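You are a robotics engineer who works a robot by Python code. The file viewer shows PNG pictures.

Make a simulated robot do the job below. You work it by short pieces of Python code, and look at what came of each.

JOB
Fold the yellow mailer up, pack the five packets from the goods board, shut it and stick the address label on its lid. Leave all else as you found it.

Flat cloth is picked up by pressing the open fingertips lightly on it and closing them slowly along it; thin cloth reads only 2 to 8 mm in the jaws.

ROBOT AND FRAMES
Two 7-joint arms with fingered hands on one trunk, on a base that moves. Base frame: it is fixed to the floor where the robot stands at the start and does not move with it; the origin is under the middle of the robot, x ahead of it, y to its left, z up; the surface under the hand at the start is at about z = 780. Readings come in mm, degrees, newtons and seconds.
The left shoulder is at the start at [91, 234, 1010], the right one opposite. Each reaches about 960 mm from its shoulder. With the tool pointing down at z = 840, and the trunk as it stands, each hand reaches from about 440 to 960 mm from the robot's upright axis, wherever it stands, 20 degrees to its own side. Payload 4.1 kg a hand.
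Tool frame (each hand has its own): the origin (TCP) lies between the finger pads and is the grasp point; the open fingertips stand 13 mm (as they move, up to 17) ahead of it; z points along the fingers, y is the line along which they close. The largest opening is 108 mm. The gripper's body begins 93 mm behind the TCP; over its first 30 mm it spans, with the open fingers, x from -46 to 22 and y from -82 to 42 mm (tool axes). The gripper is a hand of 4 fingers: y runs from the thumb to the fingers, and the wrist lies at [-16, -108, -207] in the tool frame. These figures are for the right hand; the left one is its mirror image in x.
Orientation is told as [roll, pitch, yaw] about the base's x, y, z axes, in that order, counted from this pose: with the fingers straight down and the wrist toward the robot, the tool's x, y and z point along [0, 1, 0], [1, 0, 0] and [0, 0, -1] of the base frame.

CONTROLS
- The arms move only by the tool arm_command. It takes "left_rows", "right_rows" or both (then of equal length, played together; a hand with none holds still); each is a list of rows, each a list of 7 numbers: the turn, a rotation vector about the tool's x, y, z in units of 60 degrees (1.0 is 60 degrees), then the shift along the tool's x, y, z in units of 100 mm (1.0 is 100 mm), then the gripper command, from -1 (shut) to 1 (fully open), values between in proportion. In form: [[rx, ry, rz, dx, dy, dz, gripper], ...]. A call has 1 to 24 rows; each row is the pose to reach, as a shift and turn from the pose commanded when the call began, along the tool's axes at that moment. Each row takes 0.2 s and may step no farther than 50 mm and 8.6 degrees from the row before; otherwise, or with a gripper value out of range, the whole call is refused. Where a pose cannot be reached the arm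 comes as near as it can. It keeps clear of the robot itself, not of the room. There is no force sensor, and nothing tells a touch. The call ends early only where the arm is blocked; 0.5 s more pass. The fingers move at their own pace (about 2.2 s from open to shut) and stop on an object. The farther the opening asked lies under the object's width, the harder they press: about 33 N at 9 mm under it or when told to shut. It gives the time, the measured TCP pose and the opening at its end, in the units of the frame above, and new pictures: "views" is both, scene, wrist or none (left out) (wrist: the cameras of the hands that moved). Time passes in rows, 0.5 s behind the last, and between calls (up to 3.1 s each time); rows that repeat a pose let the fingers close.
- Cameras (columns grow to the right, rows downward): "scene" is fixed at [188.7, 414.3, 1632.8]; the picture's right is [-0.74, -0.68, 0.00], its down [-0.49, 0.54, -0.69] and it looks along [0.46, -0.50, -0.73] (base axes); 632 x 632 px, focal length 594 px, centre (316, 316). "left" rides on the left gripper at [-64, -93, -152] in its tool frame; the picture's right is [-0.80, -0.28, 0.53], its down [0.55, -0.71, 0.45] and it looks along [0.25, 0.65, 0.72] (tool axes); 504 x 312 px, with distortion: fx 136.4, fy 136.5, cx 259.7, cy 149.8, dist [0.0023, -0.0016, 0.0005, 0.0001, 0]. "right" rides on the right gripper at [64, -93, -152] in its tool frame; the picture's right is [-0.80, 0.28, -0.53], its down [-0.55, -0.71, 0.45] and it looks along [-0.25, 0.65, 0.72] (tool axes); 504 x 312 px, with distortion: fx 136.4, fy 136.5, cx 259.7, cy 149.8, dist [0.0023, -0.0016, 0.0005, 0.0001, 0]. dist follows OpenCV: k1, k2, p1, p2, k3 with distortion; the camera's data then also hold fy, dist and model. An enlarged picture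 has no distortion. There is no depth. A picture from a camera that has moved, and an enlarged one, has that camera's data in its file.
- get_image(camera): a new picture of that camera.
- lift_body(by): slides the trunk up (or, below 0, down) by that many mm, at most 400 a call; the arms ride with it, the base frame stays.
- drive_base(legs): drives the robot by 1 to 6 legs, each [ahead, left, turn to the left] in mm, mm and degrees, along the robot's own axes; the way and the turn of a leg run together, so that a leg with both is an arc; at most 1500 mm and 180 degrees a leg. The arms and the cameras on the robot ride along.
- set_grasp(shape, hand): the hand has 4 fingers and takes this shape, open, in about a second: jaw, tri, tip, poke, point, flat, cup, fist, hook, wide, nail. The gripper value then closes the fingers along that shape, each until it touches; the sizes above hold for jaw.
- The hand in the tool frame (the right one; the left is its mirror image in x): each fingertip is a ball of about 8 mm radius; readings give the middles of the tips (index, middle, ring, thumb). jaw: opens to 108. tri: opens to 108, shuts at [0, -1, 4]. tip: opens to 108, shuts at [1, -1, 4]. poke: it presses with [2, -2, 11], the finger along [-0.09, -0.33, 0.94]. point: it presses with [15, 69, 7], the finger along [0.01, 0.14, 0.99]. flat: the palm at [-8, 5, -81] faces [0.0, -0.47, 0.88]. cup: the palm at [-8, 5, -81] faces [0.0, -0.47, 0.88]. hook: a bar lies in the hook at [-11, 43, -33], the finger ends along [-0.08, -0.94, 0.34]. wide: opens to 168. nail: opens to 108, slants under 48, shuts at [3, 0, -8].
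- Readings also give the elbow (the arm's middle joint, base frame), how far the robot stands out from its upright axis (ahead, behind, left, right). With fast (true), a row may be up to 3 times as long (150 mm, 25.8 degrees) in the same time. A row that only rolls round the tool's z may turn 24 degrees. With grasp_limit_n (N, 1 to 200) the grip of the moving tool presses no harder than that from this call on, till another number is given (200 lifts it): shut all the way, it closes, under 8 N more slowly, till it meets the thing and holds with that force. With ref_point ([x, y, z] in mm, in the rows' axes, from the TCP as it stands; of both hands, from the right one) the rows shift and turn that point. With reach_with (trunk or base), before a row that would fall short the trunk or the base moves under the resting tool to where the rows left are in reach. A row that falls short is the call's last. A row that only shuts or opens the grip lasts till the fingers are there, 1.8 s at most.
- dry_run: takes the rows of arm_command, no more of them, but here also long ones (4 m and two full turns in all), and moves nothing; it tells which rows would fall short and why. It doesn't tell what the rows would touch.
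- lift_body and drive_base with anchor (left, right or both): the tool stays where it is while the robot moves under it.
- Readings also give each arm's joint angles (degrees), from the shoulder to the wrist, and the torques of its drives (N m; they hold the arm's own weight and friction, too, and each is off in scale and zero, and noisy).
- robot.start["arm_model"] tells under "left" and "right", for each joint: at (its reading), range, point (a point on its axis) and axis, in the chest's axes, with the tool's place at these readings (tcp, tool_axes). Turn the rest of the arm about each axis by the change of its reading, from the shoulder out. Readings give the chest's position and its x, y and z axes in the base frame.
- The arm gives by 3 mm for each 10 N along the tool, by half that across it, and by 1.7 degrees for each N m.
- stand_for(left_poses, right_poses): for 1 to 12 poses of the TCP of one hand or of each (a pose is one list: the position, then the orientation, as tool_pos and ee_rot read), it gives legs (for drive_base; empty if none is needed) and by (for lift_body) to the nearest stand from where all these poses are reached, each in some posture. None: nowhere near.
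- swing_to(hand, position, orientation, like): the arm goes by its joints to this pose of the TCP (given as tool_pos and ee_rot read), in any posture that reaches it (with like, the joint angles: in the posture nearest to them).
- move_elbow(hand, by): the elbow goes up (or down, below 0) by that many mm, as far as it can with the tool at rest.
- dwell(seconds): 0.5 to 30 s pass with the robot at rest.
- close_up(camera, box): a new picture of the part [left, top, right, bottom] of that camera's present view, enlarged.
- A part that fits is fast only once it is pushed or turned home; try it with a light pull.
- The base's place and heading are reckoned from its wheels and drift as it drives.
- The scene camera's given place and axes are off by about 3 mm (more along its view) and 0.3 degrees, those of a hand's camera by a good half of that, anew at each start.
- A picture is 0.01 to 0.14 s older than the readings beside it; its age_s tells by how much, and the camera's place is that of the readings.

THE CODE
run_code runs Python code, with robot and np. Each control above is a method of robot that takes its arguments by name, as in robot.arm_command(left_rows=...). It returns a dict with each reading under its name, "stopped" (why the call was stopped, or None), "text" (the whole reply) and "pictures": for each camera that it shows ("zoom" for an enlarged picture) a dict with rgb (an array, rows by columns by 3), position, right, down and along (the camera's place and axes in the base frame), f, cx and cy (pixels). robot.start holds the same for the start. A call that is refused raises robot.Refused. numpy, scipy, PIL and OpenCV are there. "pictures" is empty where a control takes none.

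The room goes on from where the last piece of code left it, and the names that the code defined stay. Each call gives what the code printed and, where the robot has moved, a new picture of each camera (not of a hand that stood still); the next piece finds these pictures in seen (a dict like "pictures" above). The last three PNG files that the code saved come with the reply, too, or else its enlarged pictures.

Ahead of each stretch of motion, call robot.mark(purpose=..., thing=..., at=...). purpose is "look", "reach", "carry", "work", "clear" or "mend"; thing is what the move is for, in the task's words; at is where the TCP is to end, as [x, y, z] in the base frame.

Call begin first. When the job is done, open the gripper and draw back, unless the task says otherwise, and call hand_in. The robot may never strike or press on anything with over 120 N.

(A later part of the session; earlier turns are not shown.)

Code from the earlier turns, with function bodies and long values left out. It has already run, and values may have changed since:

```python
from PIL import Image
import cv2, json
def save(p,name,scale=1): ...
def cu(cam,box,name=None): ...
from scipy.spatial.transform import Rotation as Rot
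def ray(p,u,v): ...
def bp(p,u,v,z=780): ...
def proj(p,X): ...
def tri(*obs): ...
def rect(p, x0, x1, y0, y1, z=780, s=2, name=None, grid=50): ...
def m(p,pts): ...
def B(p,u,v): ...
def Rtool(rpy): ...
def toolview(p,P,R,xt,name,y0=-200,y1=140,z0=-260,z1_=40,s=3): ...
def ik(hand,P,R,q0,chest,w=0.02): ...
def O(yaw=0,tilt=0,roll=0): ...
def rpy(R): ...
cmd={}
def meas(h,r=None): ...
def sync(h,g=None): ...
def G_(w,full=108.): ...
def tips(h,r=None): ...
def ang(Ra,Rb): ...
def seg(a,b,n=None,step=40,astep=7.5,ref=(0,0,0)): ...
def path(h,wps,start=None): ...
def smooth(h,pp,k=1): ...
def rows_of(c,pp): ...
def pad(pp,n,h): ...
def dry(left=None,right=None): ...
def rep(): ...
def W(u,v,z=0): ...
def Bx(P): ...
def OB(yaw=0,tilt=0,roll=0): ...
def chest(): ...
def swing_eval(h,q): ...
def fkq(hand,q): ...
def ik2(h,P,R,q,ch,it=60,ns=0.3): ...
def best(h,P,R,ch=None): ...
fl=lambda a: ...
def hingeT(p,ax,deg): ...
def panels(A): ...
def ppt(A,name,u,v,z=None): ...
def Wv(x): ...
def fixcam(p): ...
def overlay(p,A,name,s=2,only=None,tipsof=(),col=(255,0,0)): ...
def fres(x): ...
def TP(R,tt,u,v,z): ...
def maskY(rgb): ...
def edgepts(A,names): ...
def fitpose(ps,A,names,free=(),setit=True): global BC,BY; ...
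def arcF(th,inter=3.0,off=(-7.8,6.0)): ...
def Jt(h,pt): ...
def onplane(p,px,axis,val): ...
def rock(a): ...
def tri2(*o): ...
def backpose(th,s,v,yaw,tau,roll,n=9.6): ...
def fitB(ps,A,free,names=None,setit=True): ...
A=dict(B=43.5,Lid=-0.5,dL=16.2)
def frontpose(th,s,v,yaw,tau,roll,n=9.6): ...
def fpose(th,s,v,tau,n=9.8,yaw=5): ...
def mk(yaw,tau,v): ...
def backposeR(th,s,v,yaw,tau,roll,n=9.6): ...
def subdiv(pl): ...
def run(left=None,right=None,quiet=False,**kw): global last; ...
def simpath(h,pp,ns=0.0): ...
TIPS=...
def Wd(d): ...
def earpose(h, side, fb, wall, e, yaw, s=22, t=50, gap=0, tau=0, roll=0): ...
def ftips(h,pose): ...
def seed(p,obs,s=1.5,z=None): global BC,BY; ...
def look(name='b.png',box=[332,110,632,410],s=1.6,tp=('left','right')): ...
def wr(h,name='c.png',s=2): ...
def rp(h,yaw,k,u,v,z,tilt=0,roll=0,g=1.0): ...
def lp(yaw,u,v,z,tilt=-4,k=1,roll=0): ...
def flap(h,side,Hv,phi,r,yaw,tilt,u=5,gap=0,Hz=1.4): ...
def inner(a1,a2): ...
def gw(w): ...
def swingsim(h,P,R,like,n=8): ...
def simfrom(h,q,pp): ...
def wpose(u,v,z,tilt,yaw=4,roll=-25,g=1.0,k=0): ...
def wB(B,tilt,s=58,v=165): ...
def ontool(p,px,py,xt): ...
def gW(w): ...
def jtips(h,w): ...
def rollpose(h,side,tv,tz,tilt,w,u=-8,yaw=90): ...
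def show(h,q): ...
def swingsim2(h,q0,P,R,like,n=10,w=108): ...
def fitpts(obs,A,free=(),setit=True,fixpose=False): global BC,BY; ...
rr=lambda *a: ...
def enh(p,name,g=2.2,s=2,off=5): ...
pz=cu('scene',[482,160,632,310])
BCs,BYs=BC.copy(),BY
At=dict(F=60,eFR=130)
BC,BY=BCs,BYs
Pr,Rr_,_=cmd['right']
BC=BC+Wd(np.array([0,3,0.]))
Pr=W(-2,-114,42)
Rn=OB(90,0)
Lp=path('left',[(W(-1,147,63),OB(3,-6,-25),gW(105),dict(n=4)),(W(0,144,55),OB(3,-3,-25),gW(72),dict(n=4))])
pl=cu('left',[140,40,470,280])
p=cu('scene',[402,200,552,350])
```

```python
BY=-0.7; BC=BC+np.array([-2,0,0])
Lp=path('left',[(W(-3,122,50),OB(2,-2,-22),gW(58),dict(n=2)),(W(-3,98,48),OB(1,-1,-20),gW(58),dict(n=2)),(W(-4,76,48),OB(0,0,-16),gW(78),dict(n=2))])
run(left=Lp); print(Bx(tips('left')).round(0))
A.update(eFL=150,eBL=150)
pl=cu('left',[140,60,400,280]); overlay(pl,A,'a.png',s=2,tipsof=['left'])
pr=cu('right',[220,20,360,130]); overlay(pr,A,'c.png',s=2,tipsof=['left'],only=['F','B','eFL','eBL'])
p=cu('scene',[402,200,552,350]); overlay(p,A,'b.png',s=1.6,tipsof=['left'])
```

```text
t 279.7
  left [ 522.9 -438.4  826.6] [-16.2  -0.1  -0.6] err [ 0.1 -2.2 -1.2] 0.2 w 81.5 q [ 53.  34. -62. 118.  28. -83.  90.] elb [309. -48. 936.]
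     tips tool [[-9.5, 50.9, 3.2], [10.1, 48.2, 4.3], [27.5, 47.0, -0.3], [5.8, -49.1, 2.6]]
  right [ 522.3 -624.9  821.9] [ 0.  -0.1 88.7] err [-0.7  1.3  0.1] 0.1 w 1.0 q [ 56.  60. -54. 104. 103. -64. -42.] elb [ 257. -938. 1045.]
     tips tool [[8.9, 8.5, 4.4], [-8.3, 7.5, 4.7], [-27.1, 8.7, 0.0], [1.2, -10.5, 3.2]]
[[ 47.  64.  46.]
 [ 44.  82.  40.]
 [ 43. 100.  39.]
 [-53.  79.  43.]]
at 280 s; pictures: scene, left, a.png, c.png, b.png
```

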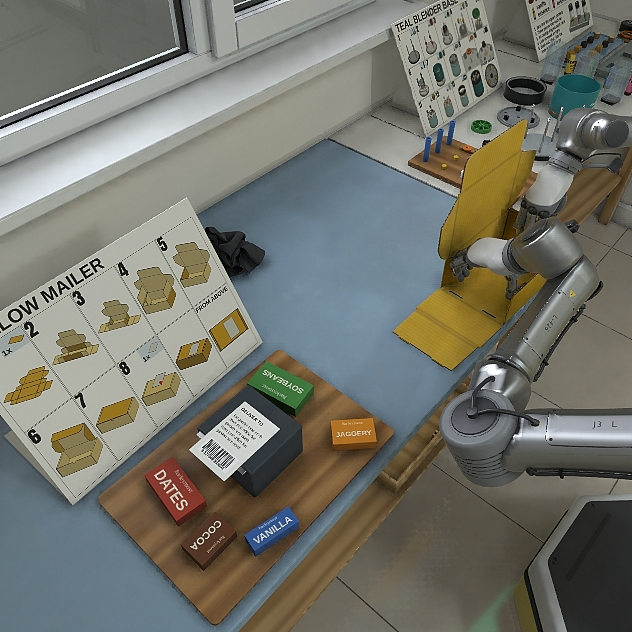

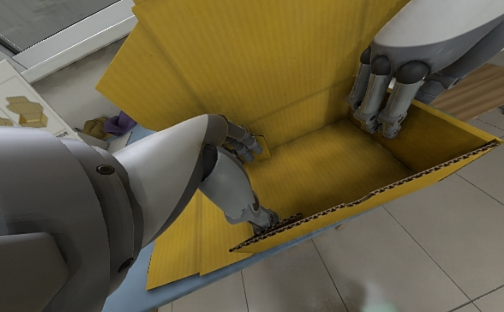

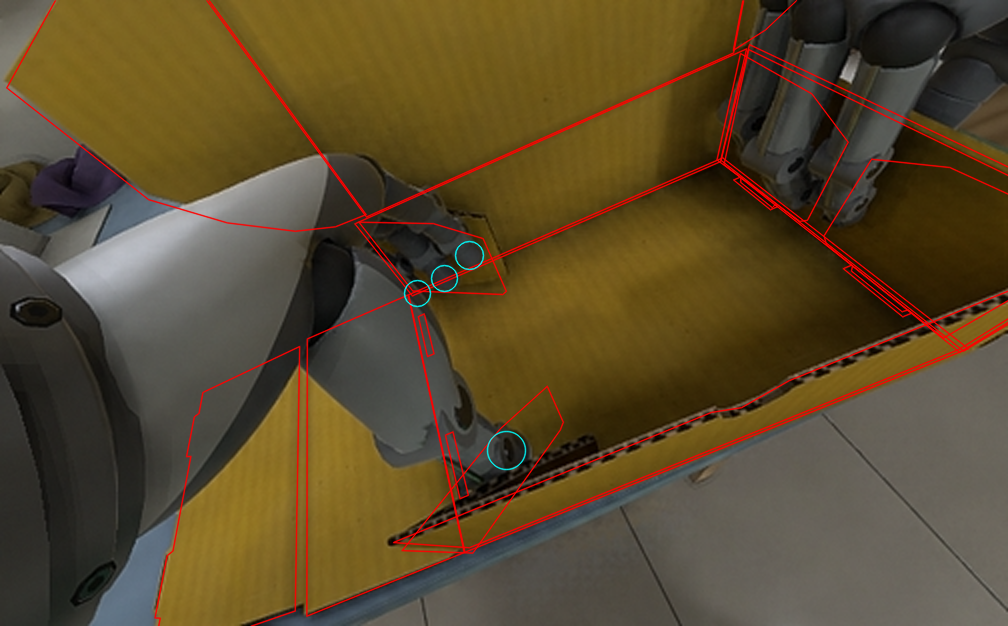

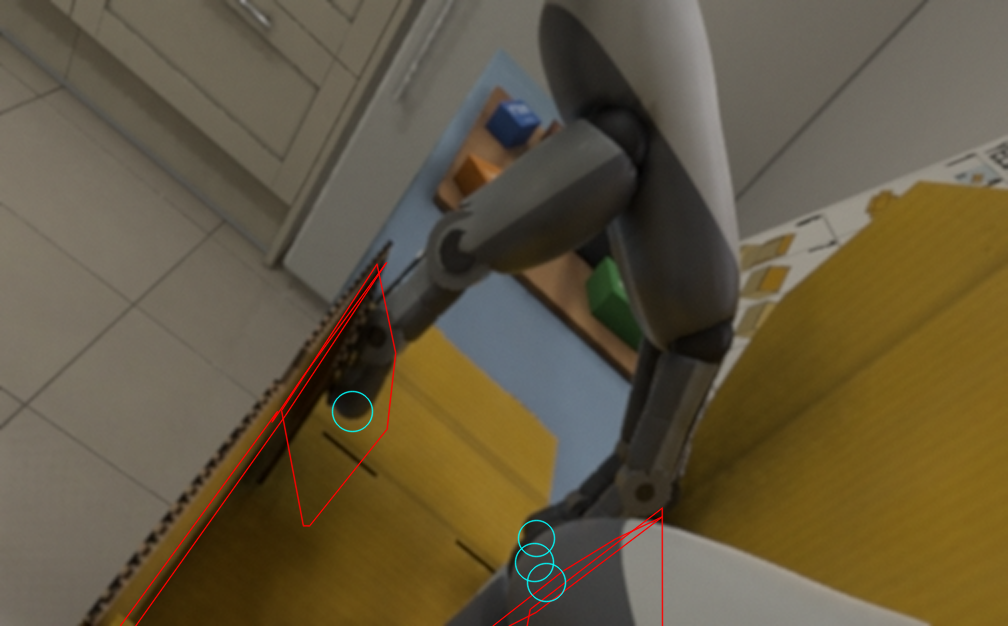

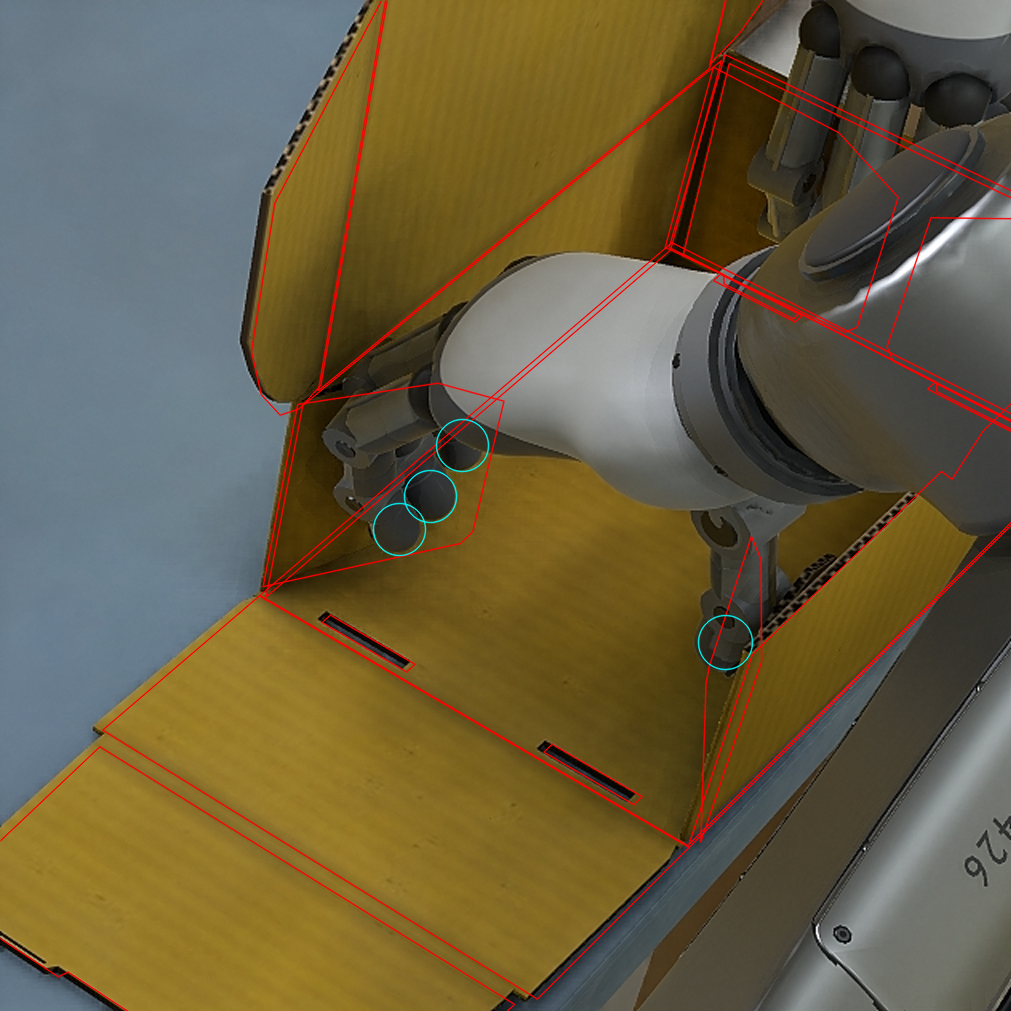

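```python
BY=-1.3; BC=BC+np.array([1,0,0])
Lp=path('left',[(W(1,70,48),OB(0,0,-16),gW(96),dict(n=2))])
run(left=Lp); print(Bx(tips('left')).round(0))
A.update(eFL=174,eBL=172)
pl=cu('left',[140,60,400,280]); overlay(pl,A,'a.png',s=2,tipsof=['left'])
p=cu('scene',[402,110,612,350]); overlay(p,A,'b.png',s=1.6,tipsof=['left'])
```

```text
t 280.6
  left [ 530.4 -444.   826.8] [-16.2  -0.1  -0.8] err [ 1.  -1.7 -1. ] 0.5 w 99.8 q [ 53.  33. -62. 116.  28. -83.  89.] elb [315. -58. 940.]
     tips tool [[-9.3, 55.2, 5.3], [10.3, 56.6, 4.2], [28.0, 55.8, -0.2], [7.0, -57.1, 2.4]]
  right [ 522.3 -625.1  821.7] [ 0.1  0.  88.5] err [-0.7  1.1 -0.1] 0.1 w 1.1 q [ 56.  60. -54. 104. 103. -64. -42.] elb [ 257. -938. 1045.]
     tips tool [[8.9, 8.5, 4.4], [-8.3, 7.5, 4.7], [-27.3, 7.5, 0.4], [1.2, -10.5, 3.2]]
[[ 57.  58.  45.]
 [ 59.  78.  40.]
 [ 58.  96.  39.]
 [-55.  74.  43.]]
at 281 s; pictures: scene, left, a.png, b.png
```

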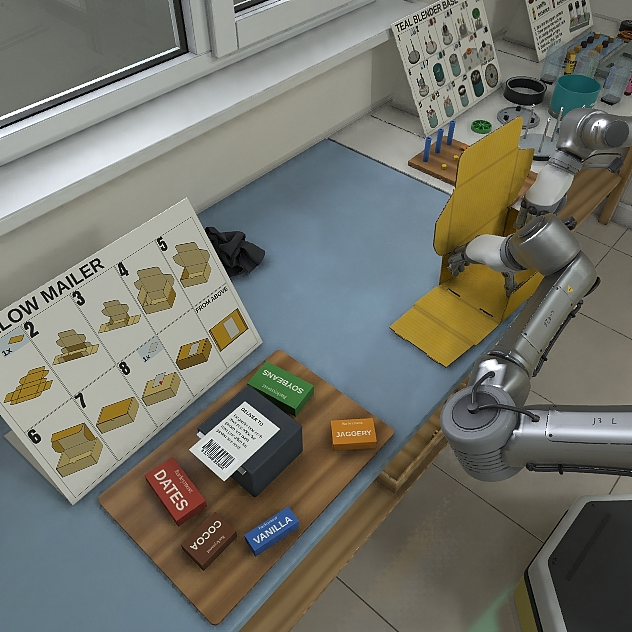

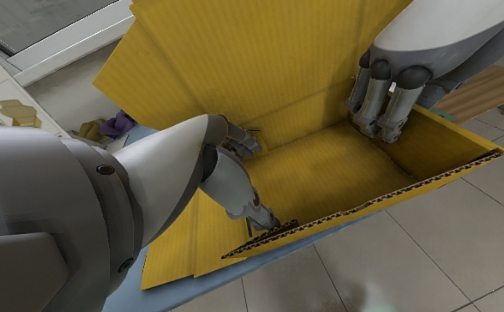

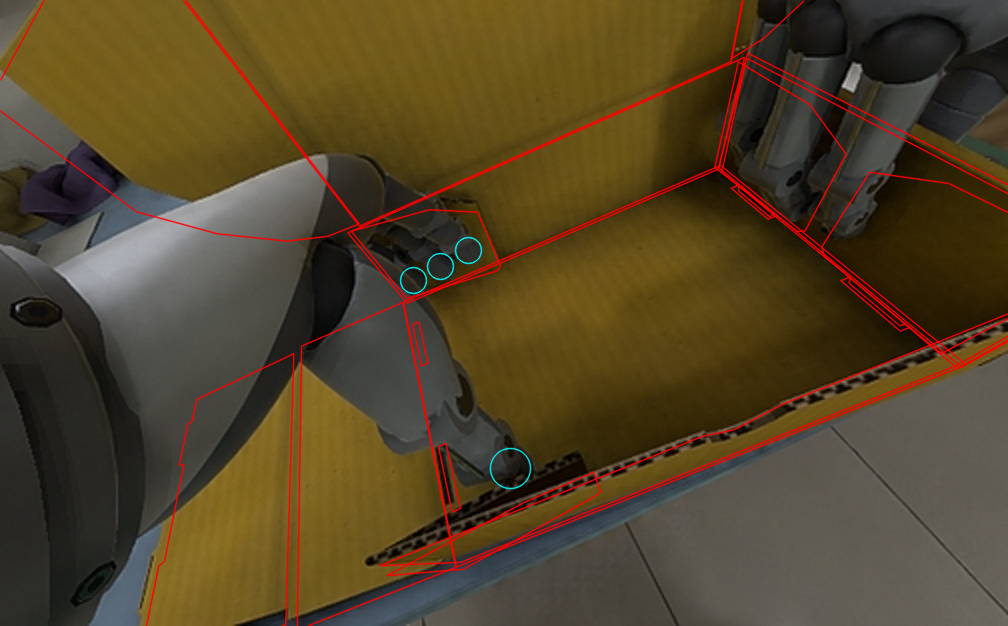

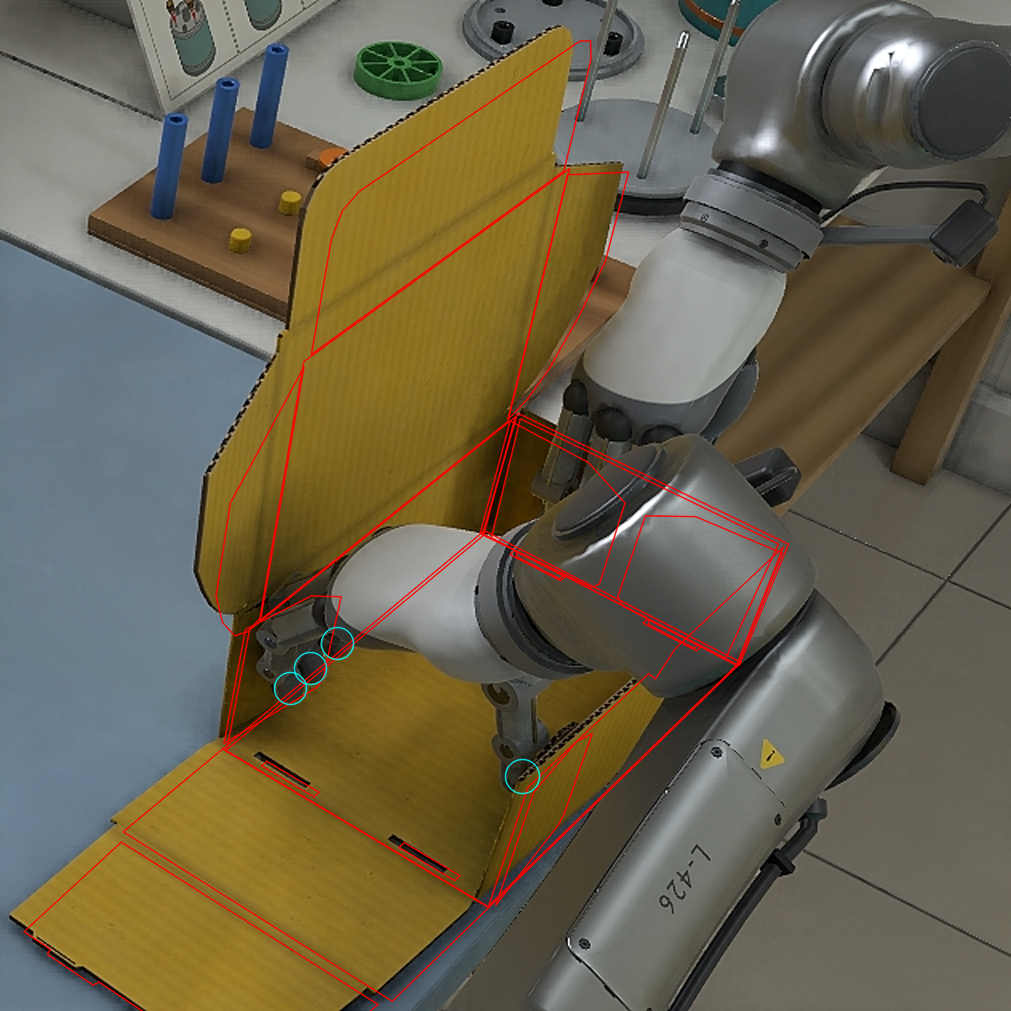

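```python
Lp=path('left',[(W(-1,78,48),OB(0,0,-17),gW(66),dict(n=2)),(W(-2,104,50),OB(0,-1,-20),gW(52),dict(n=2)),(W(-2,140,54),OB(0,-2,-20),gW(52),dict(n=3))])
Lq=path('left',[(W(-20,190,85),OB(-14,0,-12),gW(60)),(W(-75,285,85),OB(-45,6,-4),gW(70)),(W(-115,345,60),OB(-58,14,0),gW(70))],start=Lp[-1])
Lq=smooth('left',Lp+Lq,1)[len(Lp):]
dry(left=Lp+Lq); print(simpath('left',Lp+Lq)[::3])
robot.mark(purpose='clear',thing='left ears of the mailer',at=Lq[-1][0].round().tolist())
run(left=Lp+Lq,quiet=True)
last=robot.set_grasp(shape='flat',hand='left'); cmd['left'][2]=1.0; rep()
A.update(eFL=80,eBL=80,B=86,F=88)
p=cu('scene',[382,110,632,380]); overlay(p,A,'b.png',s=1.6,tipsof=['left'])
```

```text
every row is in reach
left fingertips at the last pose, as now bent (base frame): [[439.0, -217.0, 848.0], [457.0, -209.0, 849.0], [471.0, -198.0, 853.0], [397.0, -115.0, 823.0]]
[[  53.   33.  -62.  117.   29.  -82.   89.    0.  316.  -49.  935.]
 [  50.   38.  -59.  120.   31.  -78.   88.    0.  298.  -15.  933.]
 [  49.   43.  -56.  122.   35.  -76.   86.    0.  285.   14.  943.]
 [  51.   53.  -55.  127.   44.  -71.   69.    0.  269.   65.  993.]
 [  47.   66.  -54.  132.   53.  -56.   47.    0.  213.  125. 1031.]
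 [  41.   80.  -53.  135.   66.  -38.   20.    0.  146.  169. 1081.]]
t 285.8
  left [ 417.8 -165.9  839.4] [  0.1 -14.  -59.4] err [-1.9 -1.2 -0.4] 0.1 w 103.4 q [ 36.  90. -55. 134.  82. -22.  -7.] elb [ 100.  184. 1124.]
     tips tool [[-11.6, 100.9, -23.0], [11.4, 111.8, -17.9], [34.2, 98.7, -18.6], [-13.7, 50.8, -27.7]]
  right [ 524.  -623.8  819.9] [ 0.1  0.1 88.6] err [ 1.   2.4 -1.9] 0.1 w 1.5 q [ 56.  60. -54. 104. 103. -64. -42.] elb [ 257. -938. 1045.]
     tips tool [[8.9, 8.5, 4.4], [-9.7, 8.9, 4.3], [-27.3, 7.5, 0.4], [1.2, -10.5, 3.2]]
at 286 s; pictures: scene, left, b.png
```

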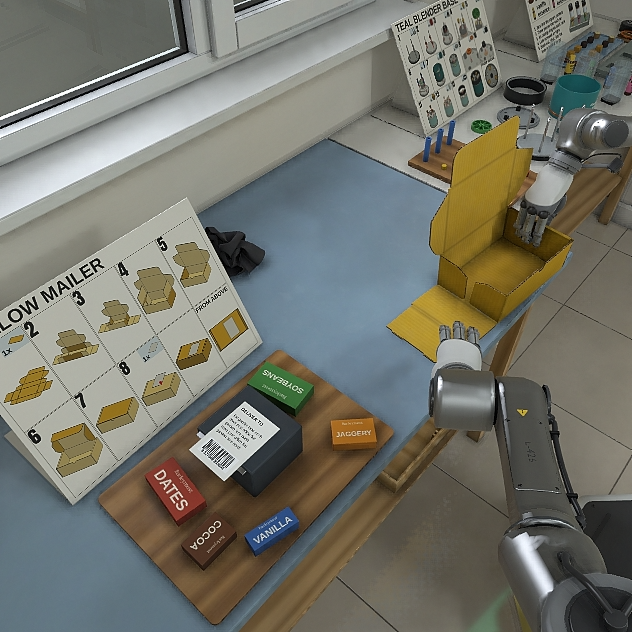

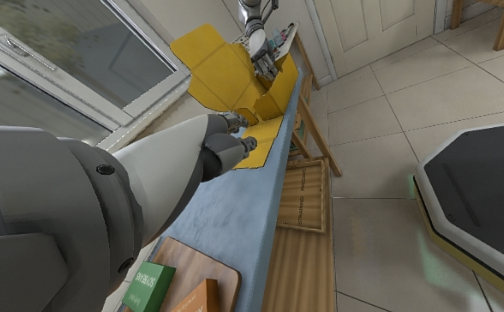

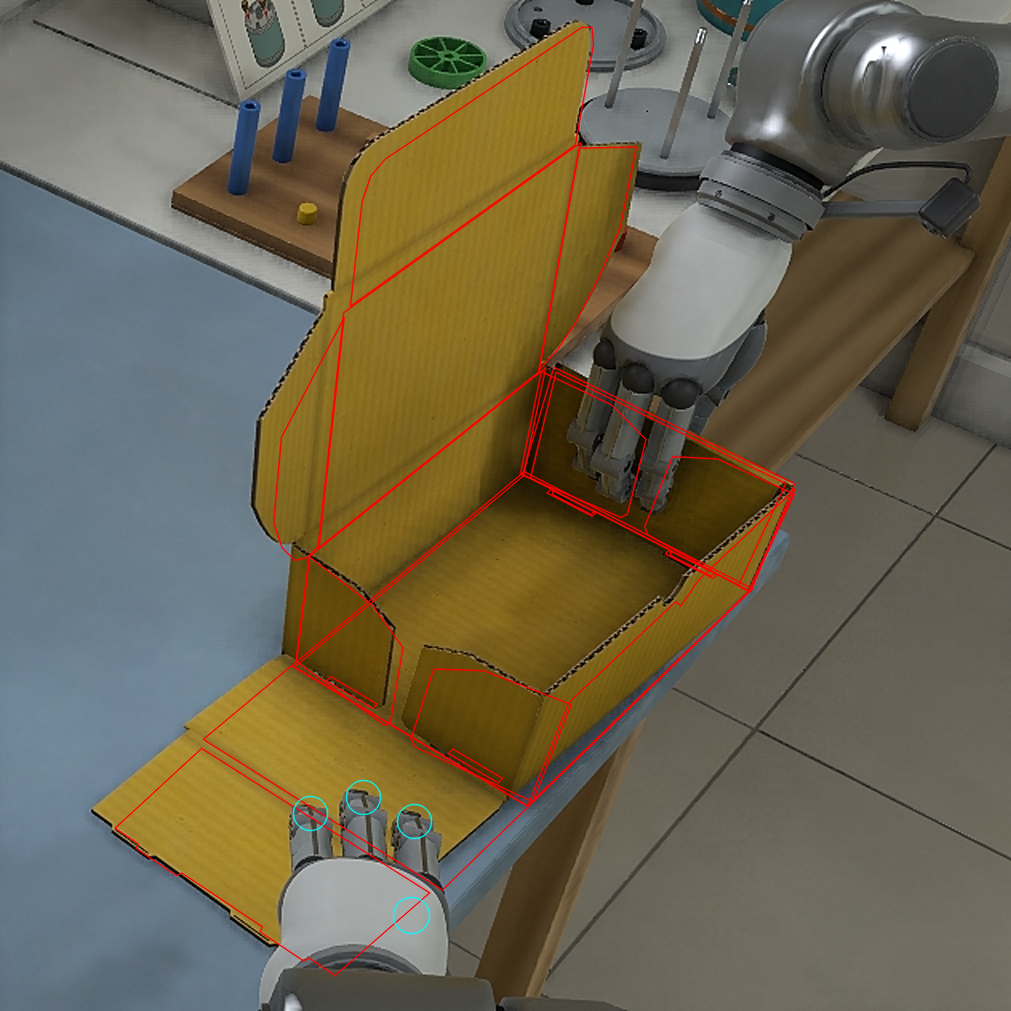

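```python
obs=[(p,'iL',(68.3,278),(92,810),1.6),(p,'oL',(75,196),(185,727),1.6),(p,'F',(-152,115),(541,694),1.6),(p,'F',(-152,-115),(788,484),1.6),(p,'B',(152,115),(292,546),1.6),(p,'eFL',(-133.7,184),(425,646),1.6),(p,'eBL',(133.7,184),(395,629),1.6),(p,'Lid',(296,107.4),(327,296),1.6),(p,'dR',(265.3,-175.2),(638,144),1.6),(p,'base',(-75,-117),(750,587),1.6)]
fitpts(obs,A,['F','B','eFL','eBL'])
overlay(p,A,'b.png',s=1.6,tipsof=['right'])
print(Bx(tips('right')).round(0))
ps=robot.get_image(camera='scene')['pictures']['scene']
pe=fixcam(cu('scene',[382,230,582,430],'a.png'))
```

```text
pose [ 532.5 -512.4   -3.6] {'F': 90.9, 'B': 85.7, 'eFL': 93.2, 'eBL': 87.4}
[[0.4, -0.3], [0.6, -1.1], [0.6, -0.7], [-1.0, 2.1], [1.0, -1.7], [0.1, 0.1], [0.1, 0.2], [-0.3, 1.2], [-0.3, -0.2], [-1.7, 2.9]]
[[ -11. -104.   36.]
 [   8. -102.   36.]
 [  26. -103.   40.]
 [  -2. -122.   37.]]
at 286 s; pictures: b.png, a.png
```

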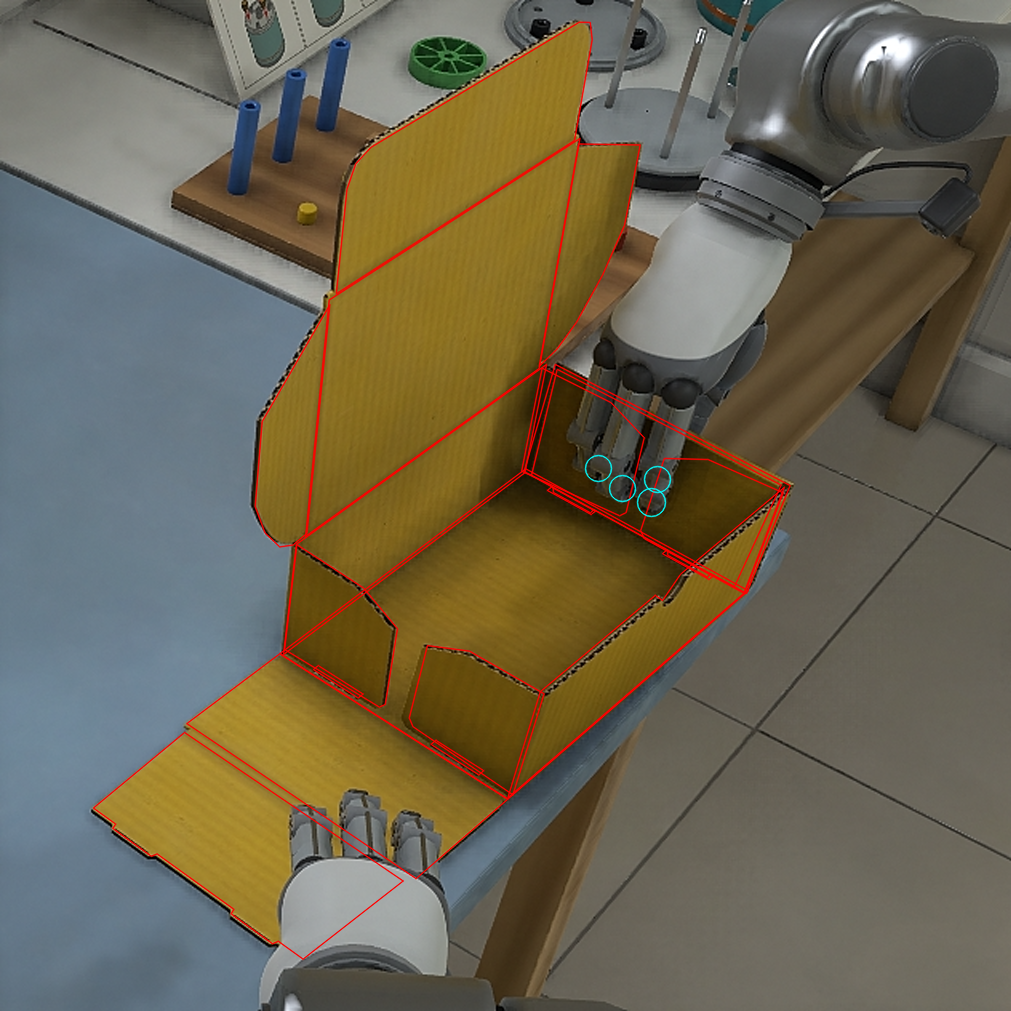

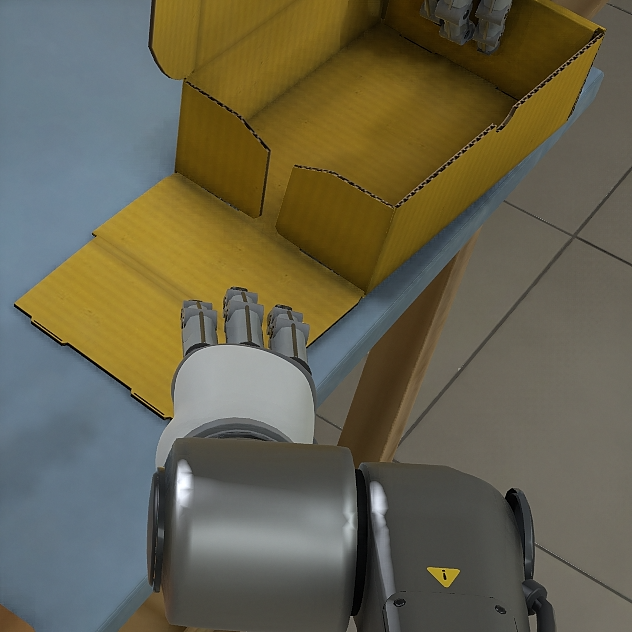

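```python
BCo,BYo=BC.copy(),BY
Pr,Rr_,_=cmd['right']; rel=Bx(Pr); Rrel=Rot.from_euler('z',-BY,degrees=True).as_matrix()@Rr_
BC=np.array([505,-480,0.]); BY=14.
Rz=lambda a:Rot.from_euler('z',a,degrees=True).as_matrix()
Pn=W(*rel); Rn=Rz(BY)@Rrel
Rp=path('right',[(Pn+[0,0,1],Rn,-1,dict(n=6))])
Rq=path('right',[(Pn+[0,0,1],Rn,gw(30),dict(n=1)),(Pn+[0,0,66],Rn,gw(30),dict(n=2)),(W(4,-85,110),OB(86,0),gw(8)),(W(6,-36,75),OB(84,0),-1),(W(6,-30,22),OB(84,0),-1),(W(6,-30,8),OB(84,0),-1,dict(n=2))],start=Rp[-1])
Lp=path('left',[tuple(lp(-76,-40,300,55,tilt=18)),tuple(lp(-76,-50,330,15,tilt=20)),tuple(lp(-76,-50,318,-22,tilt=20))])
dry(left=Lp,right=Rp+Rq); print(simpath('left',Lp)); print(simpath('right',Rp+Rq)[::3])
sw=[lp(-76,-50,258,-22,tilt=20)]+[flap('left',1,117.3,ph,r,yw,ti,u=u) for ph,r,yw,ti,u in ((0,140,-76,20,-50),(20,140,-77,20,-45),(45,142,-80,20,-30),(70,146,-84,20,-15),(90,148,-86,20,-8))]
print(simfrom('left',simpath('left',Lp)[-1][:7],sw))
for q_ in sw[:2]: print((q_[0]+TIPS['left']@q_[1].T).round(0).tolist())
BCn,BYn=BC.copy(),BY
```

```text
every row is in reach
left fingertips at the last pose, as now bent (base frame): [[352.0, -184.0, 755.0], [379.0, -183.0, 754.0], [393.0, -162.0, 750.0], [327.0, -142.0, 742.0]]
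right fingertips at the last pose, as now bent (base frame): [[508.0, -501.0, 784.0], [527.0, -498.0, 784.0], [544.0, -496.0, 788.0], [519.0, -519.0, 785.0]]
[[  33.   93.  -57.  136.   88.  -17.  -16.    0.   78.  191. 1131.]
 [  29.   96.  -57.  136.  102.  -13.  -33.    0.   60.  194. 1143.]
 [  18.   97.  -48.  134.  124.  -14.  -57.    0.   41.  197. 1145.]
 [  10.   95.  -41.  130.  134.  -16.  -70.    0.   31.  199. 1128.]
 [   3.   92.  -36.  126.  139.  -19.  -79.    0.   20.  200. 1108.]
 [   7.   87.  -43.  124.  133.  -17.  -76.    0.   30.  198. 1074.]]
[[  56.   59.  -54.  102.  105.  -65.  -45.    0.  266. -930. 1045.]
 [  59.   55.  -54.   98.  108.  -71.  -53.    0.  286. -909. 1042.]
 [  60.   53.  -54.   95.  109.  -74.  -58.    0.  299. -893. 1041.]
 [  65.   54.  -53.  100.  109.  -73.  -45.    0.  307. -892. 1073.]
 [  63.   48.  -58.  102.  101.  -65.  -39.    0.  316. -868. 1038.]
 [  60.   47.  -60.  101.   98.  -63.  -41.    0.  314. -862. 1016.]]
[[  41.   87.  -84.  130.  116.    1.  -58.    0.  110.  184. 1100.]
 [  44.   88.  -86.  132.  117.    2.  -58.    0.  111.  184. 1112.]
 [  54.   92.  -90.  136.  121.   -1.  -56.    0.  108.  183. 1152.]
 [  69.   93.  -96.  137.  122.   -6.  -50.    0.  123.  174. 1184.]
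 [  81.   88. -100.  135.  121.   -9.  -42.    0.  162.  156. 1201.]
 [  92.   80. -109.  133.  117.   -4.  -34.    0.  211.  124. 1223.]]
[[367.0, -242.0, 760.0], [394.0, -242.0, 758.0], [411.0, -222.0, 760.0], [343.0, -200.0, 746.0]]
[[367.0, -243.0, 771.0], [394.0, -242.0, 769.0], [411.0, -222.0, 772.0], [343.0, -201.0, 758.0]]
at 286 s; pictures: scene
```

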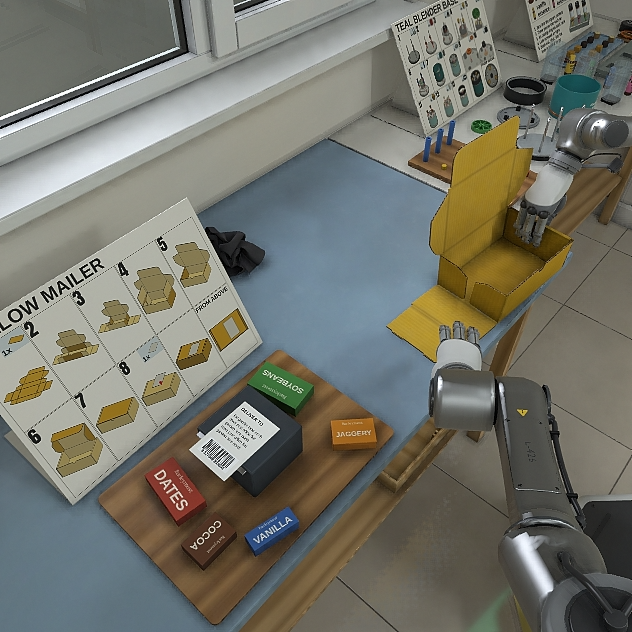

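```python
Lp=path('left',[tuple(lp(-84,-36,300,55,tilt=17)),tuple(lp(-90,-45,330,15,tilt=20)),tuple(lp(-90,-45,318,-22,tilt=20))])
print(simpath('left',Lp)); dry(left=Lp,right=Rp)
sw=[lp(-90,-45,258,-22,tilt=20)]+[flap('left',1,117.3,ph,r,yw,ti,u=u) for ph,r,yw,ti,u in ((0,140,-90,20,-45),(20,140,-90,20,-42),(45,142,-90,20,-30),(70,146,-90,20,-15),(90,148,-90,20,-8))]
print(simfrom('left',simpath('left',Lp)[-1][:7],sw))
robot.mark(purpose='carry',thing='mailer: turn it so the left flap overhangs the table edge',at=Pn.round().tolist())
run(left=Lp,right=Rp)
p=cu('scene',[382,130,632,400]); overlay(p,A,'b.png',s=1.6,tipsof=['left'])
```

```text
[[  35.   92.  -56.  133.  100.  -20.  -27.    0.   86.  190. 1132.]
 [  30.   93.  -52.  130.  119.  -23.  -50.    0.   71.  193. 1134.]
 [  22.   94.  -46.  126.  133.  -27.  -68.    0.   56.  196. 1129.]
 [  18.   91.  -43.  120.  139.  -33.  -79.    0.   54.  196. 1107.]
 [  15.   88.  -41.  114.  142.  -40.  -87.    0.   54.  195. 1083.]
 [  16.   83.  -44.  112.  138.  -38.  -87.    0.   63.  190. 1051.]]
every row is in reach
left fingertips at the last pose, as now bent (base frame): [[358.0, -176.0, 755.0], [384.0, -182.0, 754.0], [403.0, -164.0, 750.0], [344.0, -129.0, 742.0]]
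right fingertips at the last pose, as now bent (base frame): [[519.0, -586.0, 819.0], [538.0, -581.0, 819.0], [554.0, -576.0, 823.0], [532.0, -602.0, 820.0]]
[[  24.   79.  -52.  118.  128.  -30.  -75.    0.   93.  181. 1040.]
 [  24.   81.  -52.  119.  128.  -30.  -74.    0.   92.  183. 1048.]
 [  28.   85.  -51.  124.  129.  -30.  -68.    0.   91.  188. 1082.]
 [  36.   87.  -52.  127.  126.  -30.  -57.    0.  106.  185. 1106.]
 [  46.   84.  -56.  130.  117.  -29.  -42.    0.  141.  173. 1111.]
 [  53.   78.  -62.  130.  105.  -27.  -28.    0.  180.  156. 1106.]]
t 288.3
  left [348.9 -88.4 698.3] [ -0.  -20.1 -75.8] err [-0.1 -1.  -0.9] 0.2 w 0.2 q [ 14.  82. -42. 112. 138. -38. -87.] elb [  58.  187. 1052.]
     tips tool [[-12.8, 104.9, -26.0], [12.7, 115.2, -20.9], [35.2, 104.1, -25.9], [-14.1, 54.2, -30.4]]
  right [ 531.6 -591.2  822.8] [  0.1   0.2 106. ] err [1.1 0.1 0. ] 0.3 w 1.9 q [ 61.  51. -54.  95. 108. -75. -58.] elb [ 290. -892. 1042.]
     tips tool [[8.9, 8.5, 4.4], [-11.5, 7.8, 4.2], [-28.6, 6.8, -0.3], [1.2, -10.5, 3.2]]
at 288 s; pictures: scene, right, left, b.png
```

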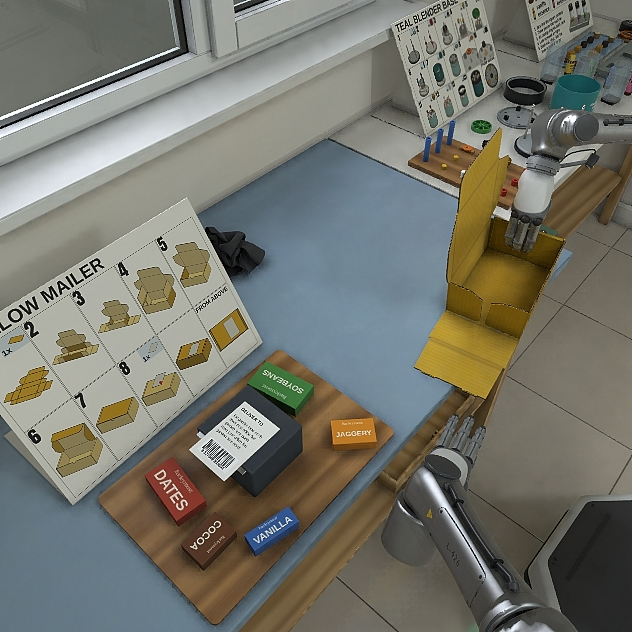

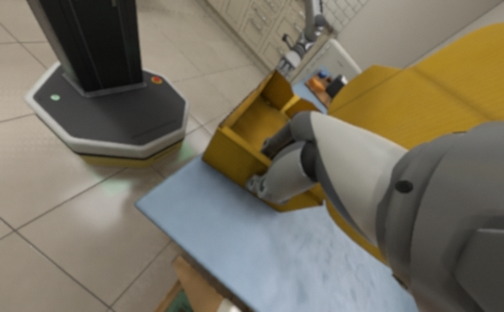

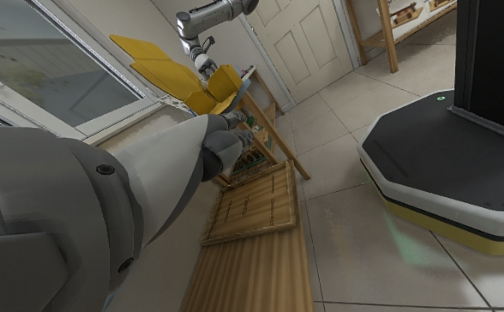

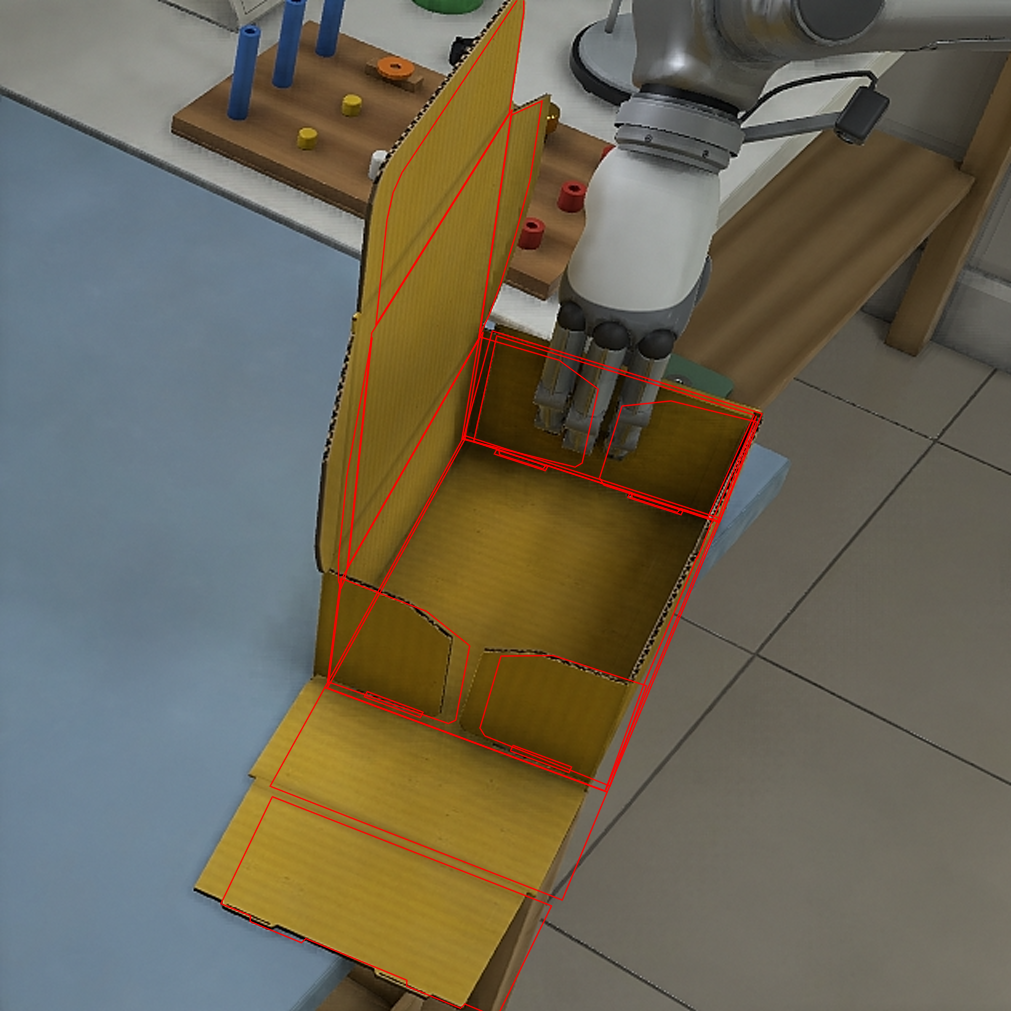

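```python
obs=[(p,'iL',(68.3,278),(195,888),1.6),(p,'iL',(-68.3,278),(461,1004),1.6),(p,'oL',(75,196),(250,774),1.6),(p,'oL',(-75,196),(535,897),1.6),(p,'F',(-152,115),(628,683),1.6),(p,'F',(-152,-115),(757,411),1.6),(p,'B',(152,115),(326,572),1.6),(p,'eFL',(-133.7,184),(483,650),1.6),(p,'eBL',(133.7,184),(451,637),1.6),(p,'Lid',(296,107.4),(355,320),1.6),(p,'dR',(265.3,-175.2),(549,96),1.6)]
fitpts(obs,A,['F','B','eFL','eBL'])
Pn,Rn,_=cmd['right']
Rq=path('right',[(Pn,Rn,gw(28),dict(n=1)),(Pn+[0,0,62],Rn,gw(28),dict(n=2))])
Rr2=path('right',[(W(4,-85,112),OB(88,0),gw(8)),(W(4,-38,75),OB(85,0),-1),(W(4,-32,24),OB(85,0),-1)],start=Rq[-1])
Rr2=smooth('right',Rq+Rr2,1)[len(Rq):]+path('right',[(W(4,-32,9),OB(85,0),-1,dict(n=2))],start=Rr2[-1])
q_=lp(-90,-50,258,-22,tilt=20); print((q_[0]+TIPS['left']@q_[1].T).round(0).tolist())
Lp=path('left',[(*lp(-90,-50,318,-22,tilt=20),dict(n=3)),(*q_,dict(n=4))])
robot.mark(purpose='reach',thing='mailer floor (hold) and left side flap',at=Rr2[-1][0].round().tolist())
run(left=Lp,right=Rq+Rr2)
print(Bx(tips('right')).round(1),Bx(tips('left')).round(0))
p=cu('scene',[382,130,632,400]); overlay(p,A,'b.png',s=1.6,tipsof=['left','right'])
```

```text
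pose [ 509.6 -479.9   11.8] {'F': 90.7, 'B': 85.9, 'eFL': 93.0, 'eBL': 88.2}
[[-0.6, -0.4], [0.7, 1.5], [-0.1, -0.3], [0.1, -1.4], [-0.6, -1.0], [0.4, 4.0], [-0.3, -2.9], [0.0, 0.0], [0.8, 0.5], [0.4, 0.5], [-1.0, 0.8]]
[[382.0, -231.0, 760.0], [408.0, -238.0, 758.0], [430.0, -223.0, 760.0], [371.0, -183.0, 746.0]]
t 291.5
  left [ 375.1 -142.   699.2] [  0.1 -20.1 -78.1] err [-1.3 -0.6 -0. ] 0.2 w 0.2 q [ 23.  77. -48. 113. 129. -36. -77.] elb [  96.  175. 1027.]
     tips tool [[-12.8, 104.9, -26.0], [12.7, 115.2, -20.9], [35.2, 104.1, -25.9], [-14.1, 54.2, -30.4]]
  right [ 522.6 -511.7  806.6] [-0.8  0.4 96.2] err [ 2.5 -1.2 17.8] 1.1 w 4.8 q [ 62.  47. -60. 100.  98. -63. -39.] elb [ 312. -864. 1028.]
     tips tool [[8.3, 3.9, 2.0], [-9.8, 3.6, 0.5], [-27.5, 3.1, -1.8], [-0.1, -16.1, 2.2]]
[[ -1.6 -29.1  24.7]
 [ 16.3 -31.1  26.4]
 [ 33.9 -33.3  29. ]
 [  4.8 -49.8  24.7]] [[-75. 269. -20.]
 [-50. 257. -21.]
 [-27. 270. -20.]
 [-77. 318. -33.]]
at 292 s; pictures: scene, right, left, b.png
```

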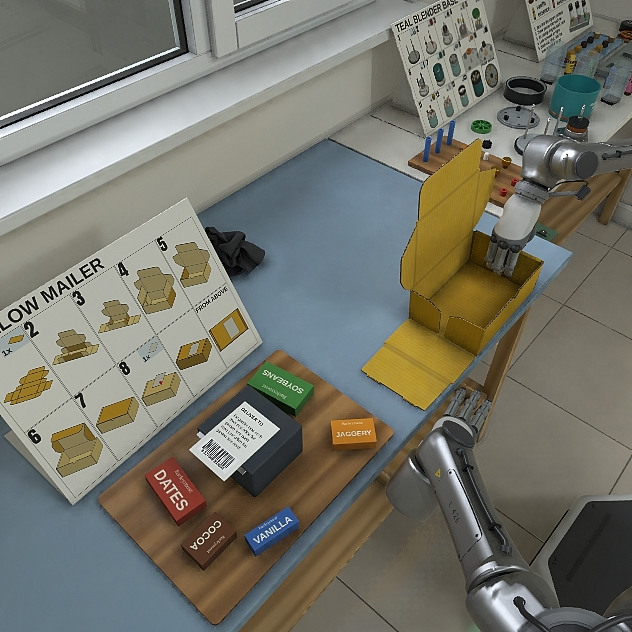

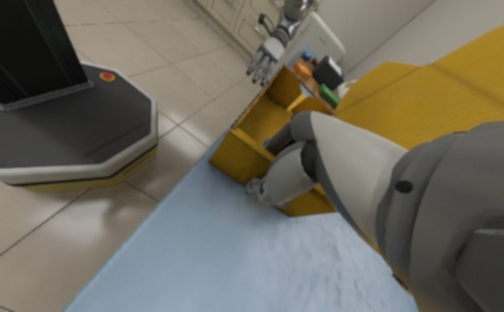

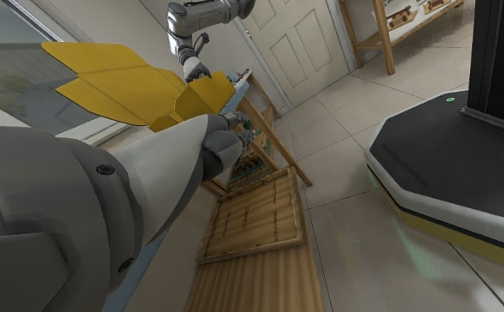

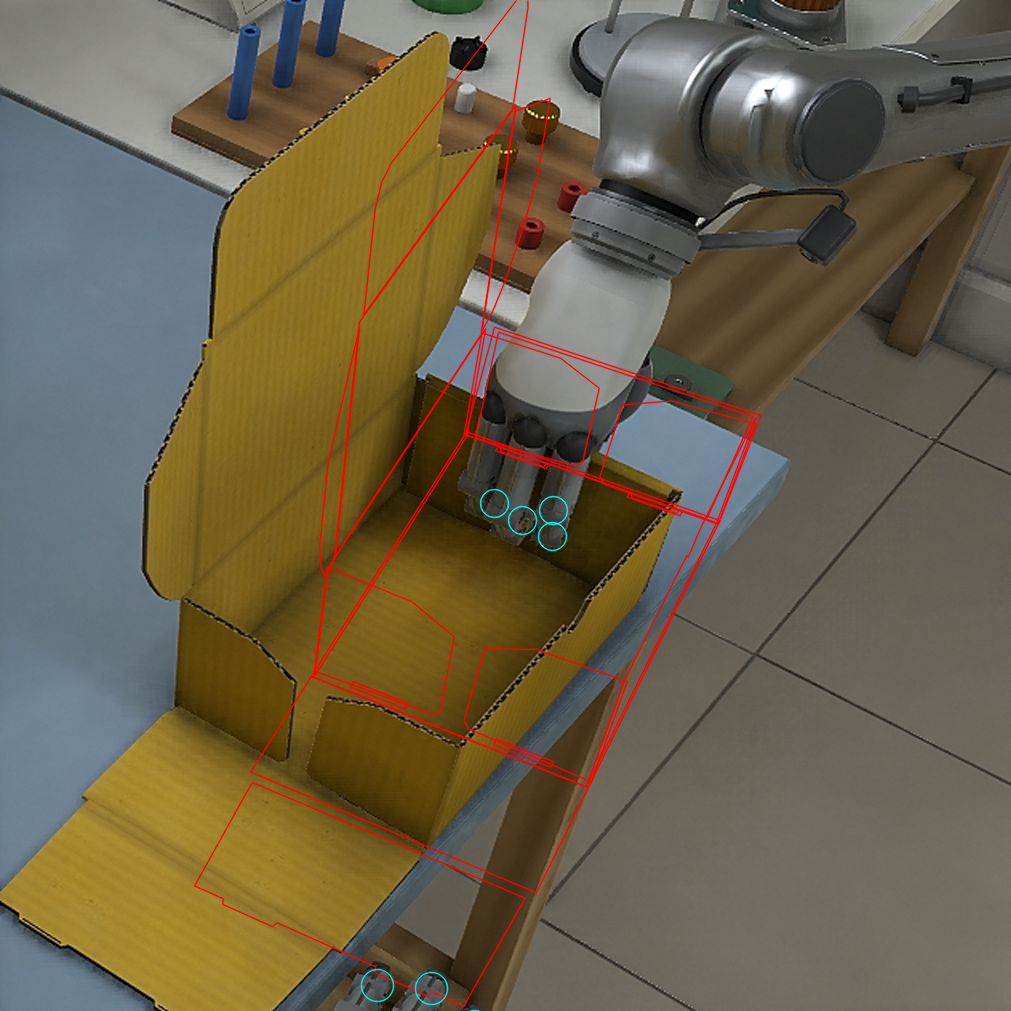

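```python
P,R=meas('right'); Rc=cmd['right'][1]
robot.mark(purpose='mend',thing='mailer: unload the right hand and bring the box back',at=P.round().tolist())
run(right=[[P+np.array([-2,1,0.]),Rc,-1]])
p=cu('scene',[352,130,622,420]); save(p,'a.png')
Image.fromarray(cv2.resize(p['rgb'],None,fx=1.6,fy=1.6,interpolation=cv2.INTER_CUBIC)).save('a.png')
p2=cu('scene',[452,210,562,320]); enh(p2,'b.png',g=1.8,s=1.5)
```

```text
t 292.2
  left [ 377.7 -139.8  698.5] [  0.  -20.  -78.1] err [ 1.3  1.6 -0.7] 0.1 w 0.2 q [ 23.  78. -48. 114. 129. -35. -77.] elb [  95.  176. 1030.]
     tips tool [[-12.8, 104.9, -26.0], [12.7, 115.2, -20.9], [35.2, 104.1, -25.9], [-14.1, 54.2, -30.4]]
  right [ 522.  -508.7  808.7] [ 0.   0.2 96.4] err [1.4 2.  2.1] 0.4 w 4.0 q [ 62.  47. -59. 101.  98. -64. -39.] elb [ 312. -864. 1028.]
     tips tool [[8.2, 5.3, 2.6], [-10.3, 4.1, 1.0], [-26.7, 3.7, -1.0], [0.6, -14.6, 2.9]]
at 292 s; pictures: scene, a.png, b.png
```

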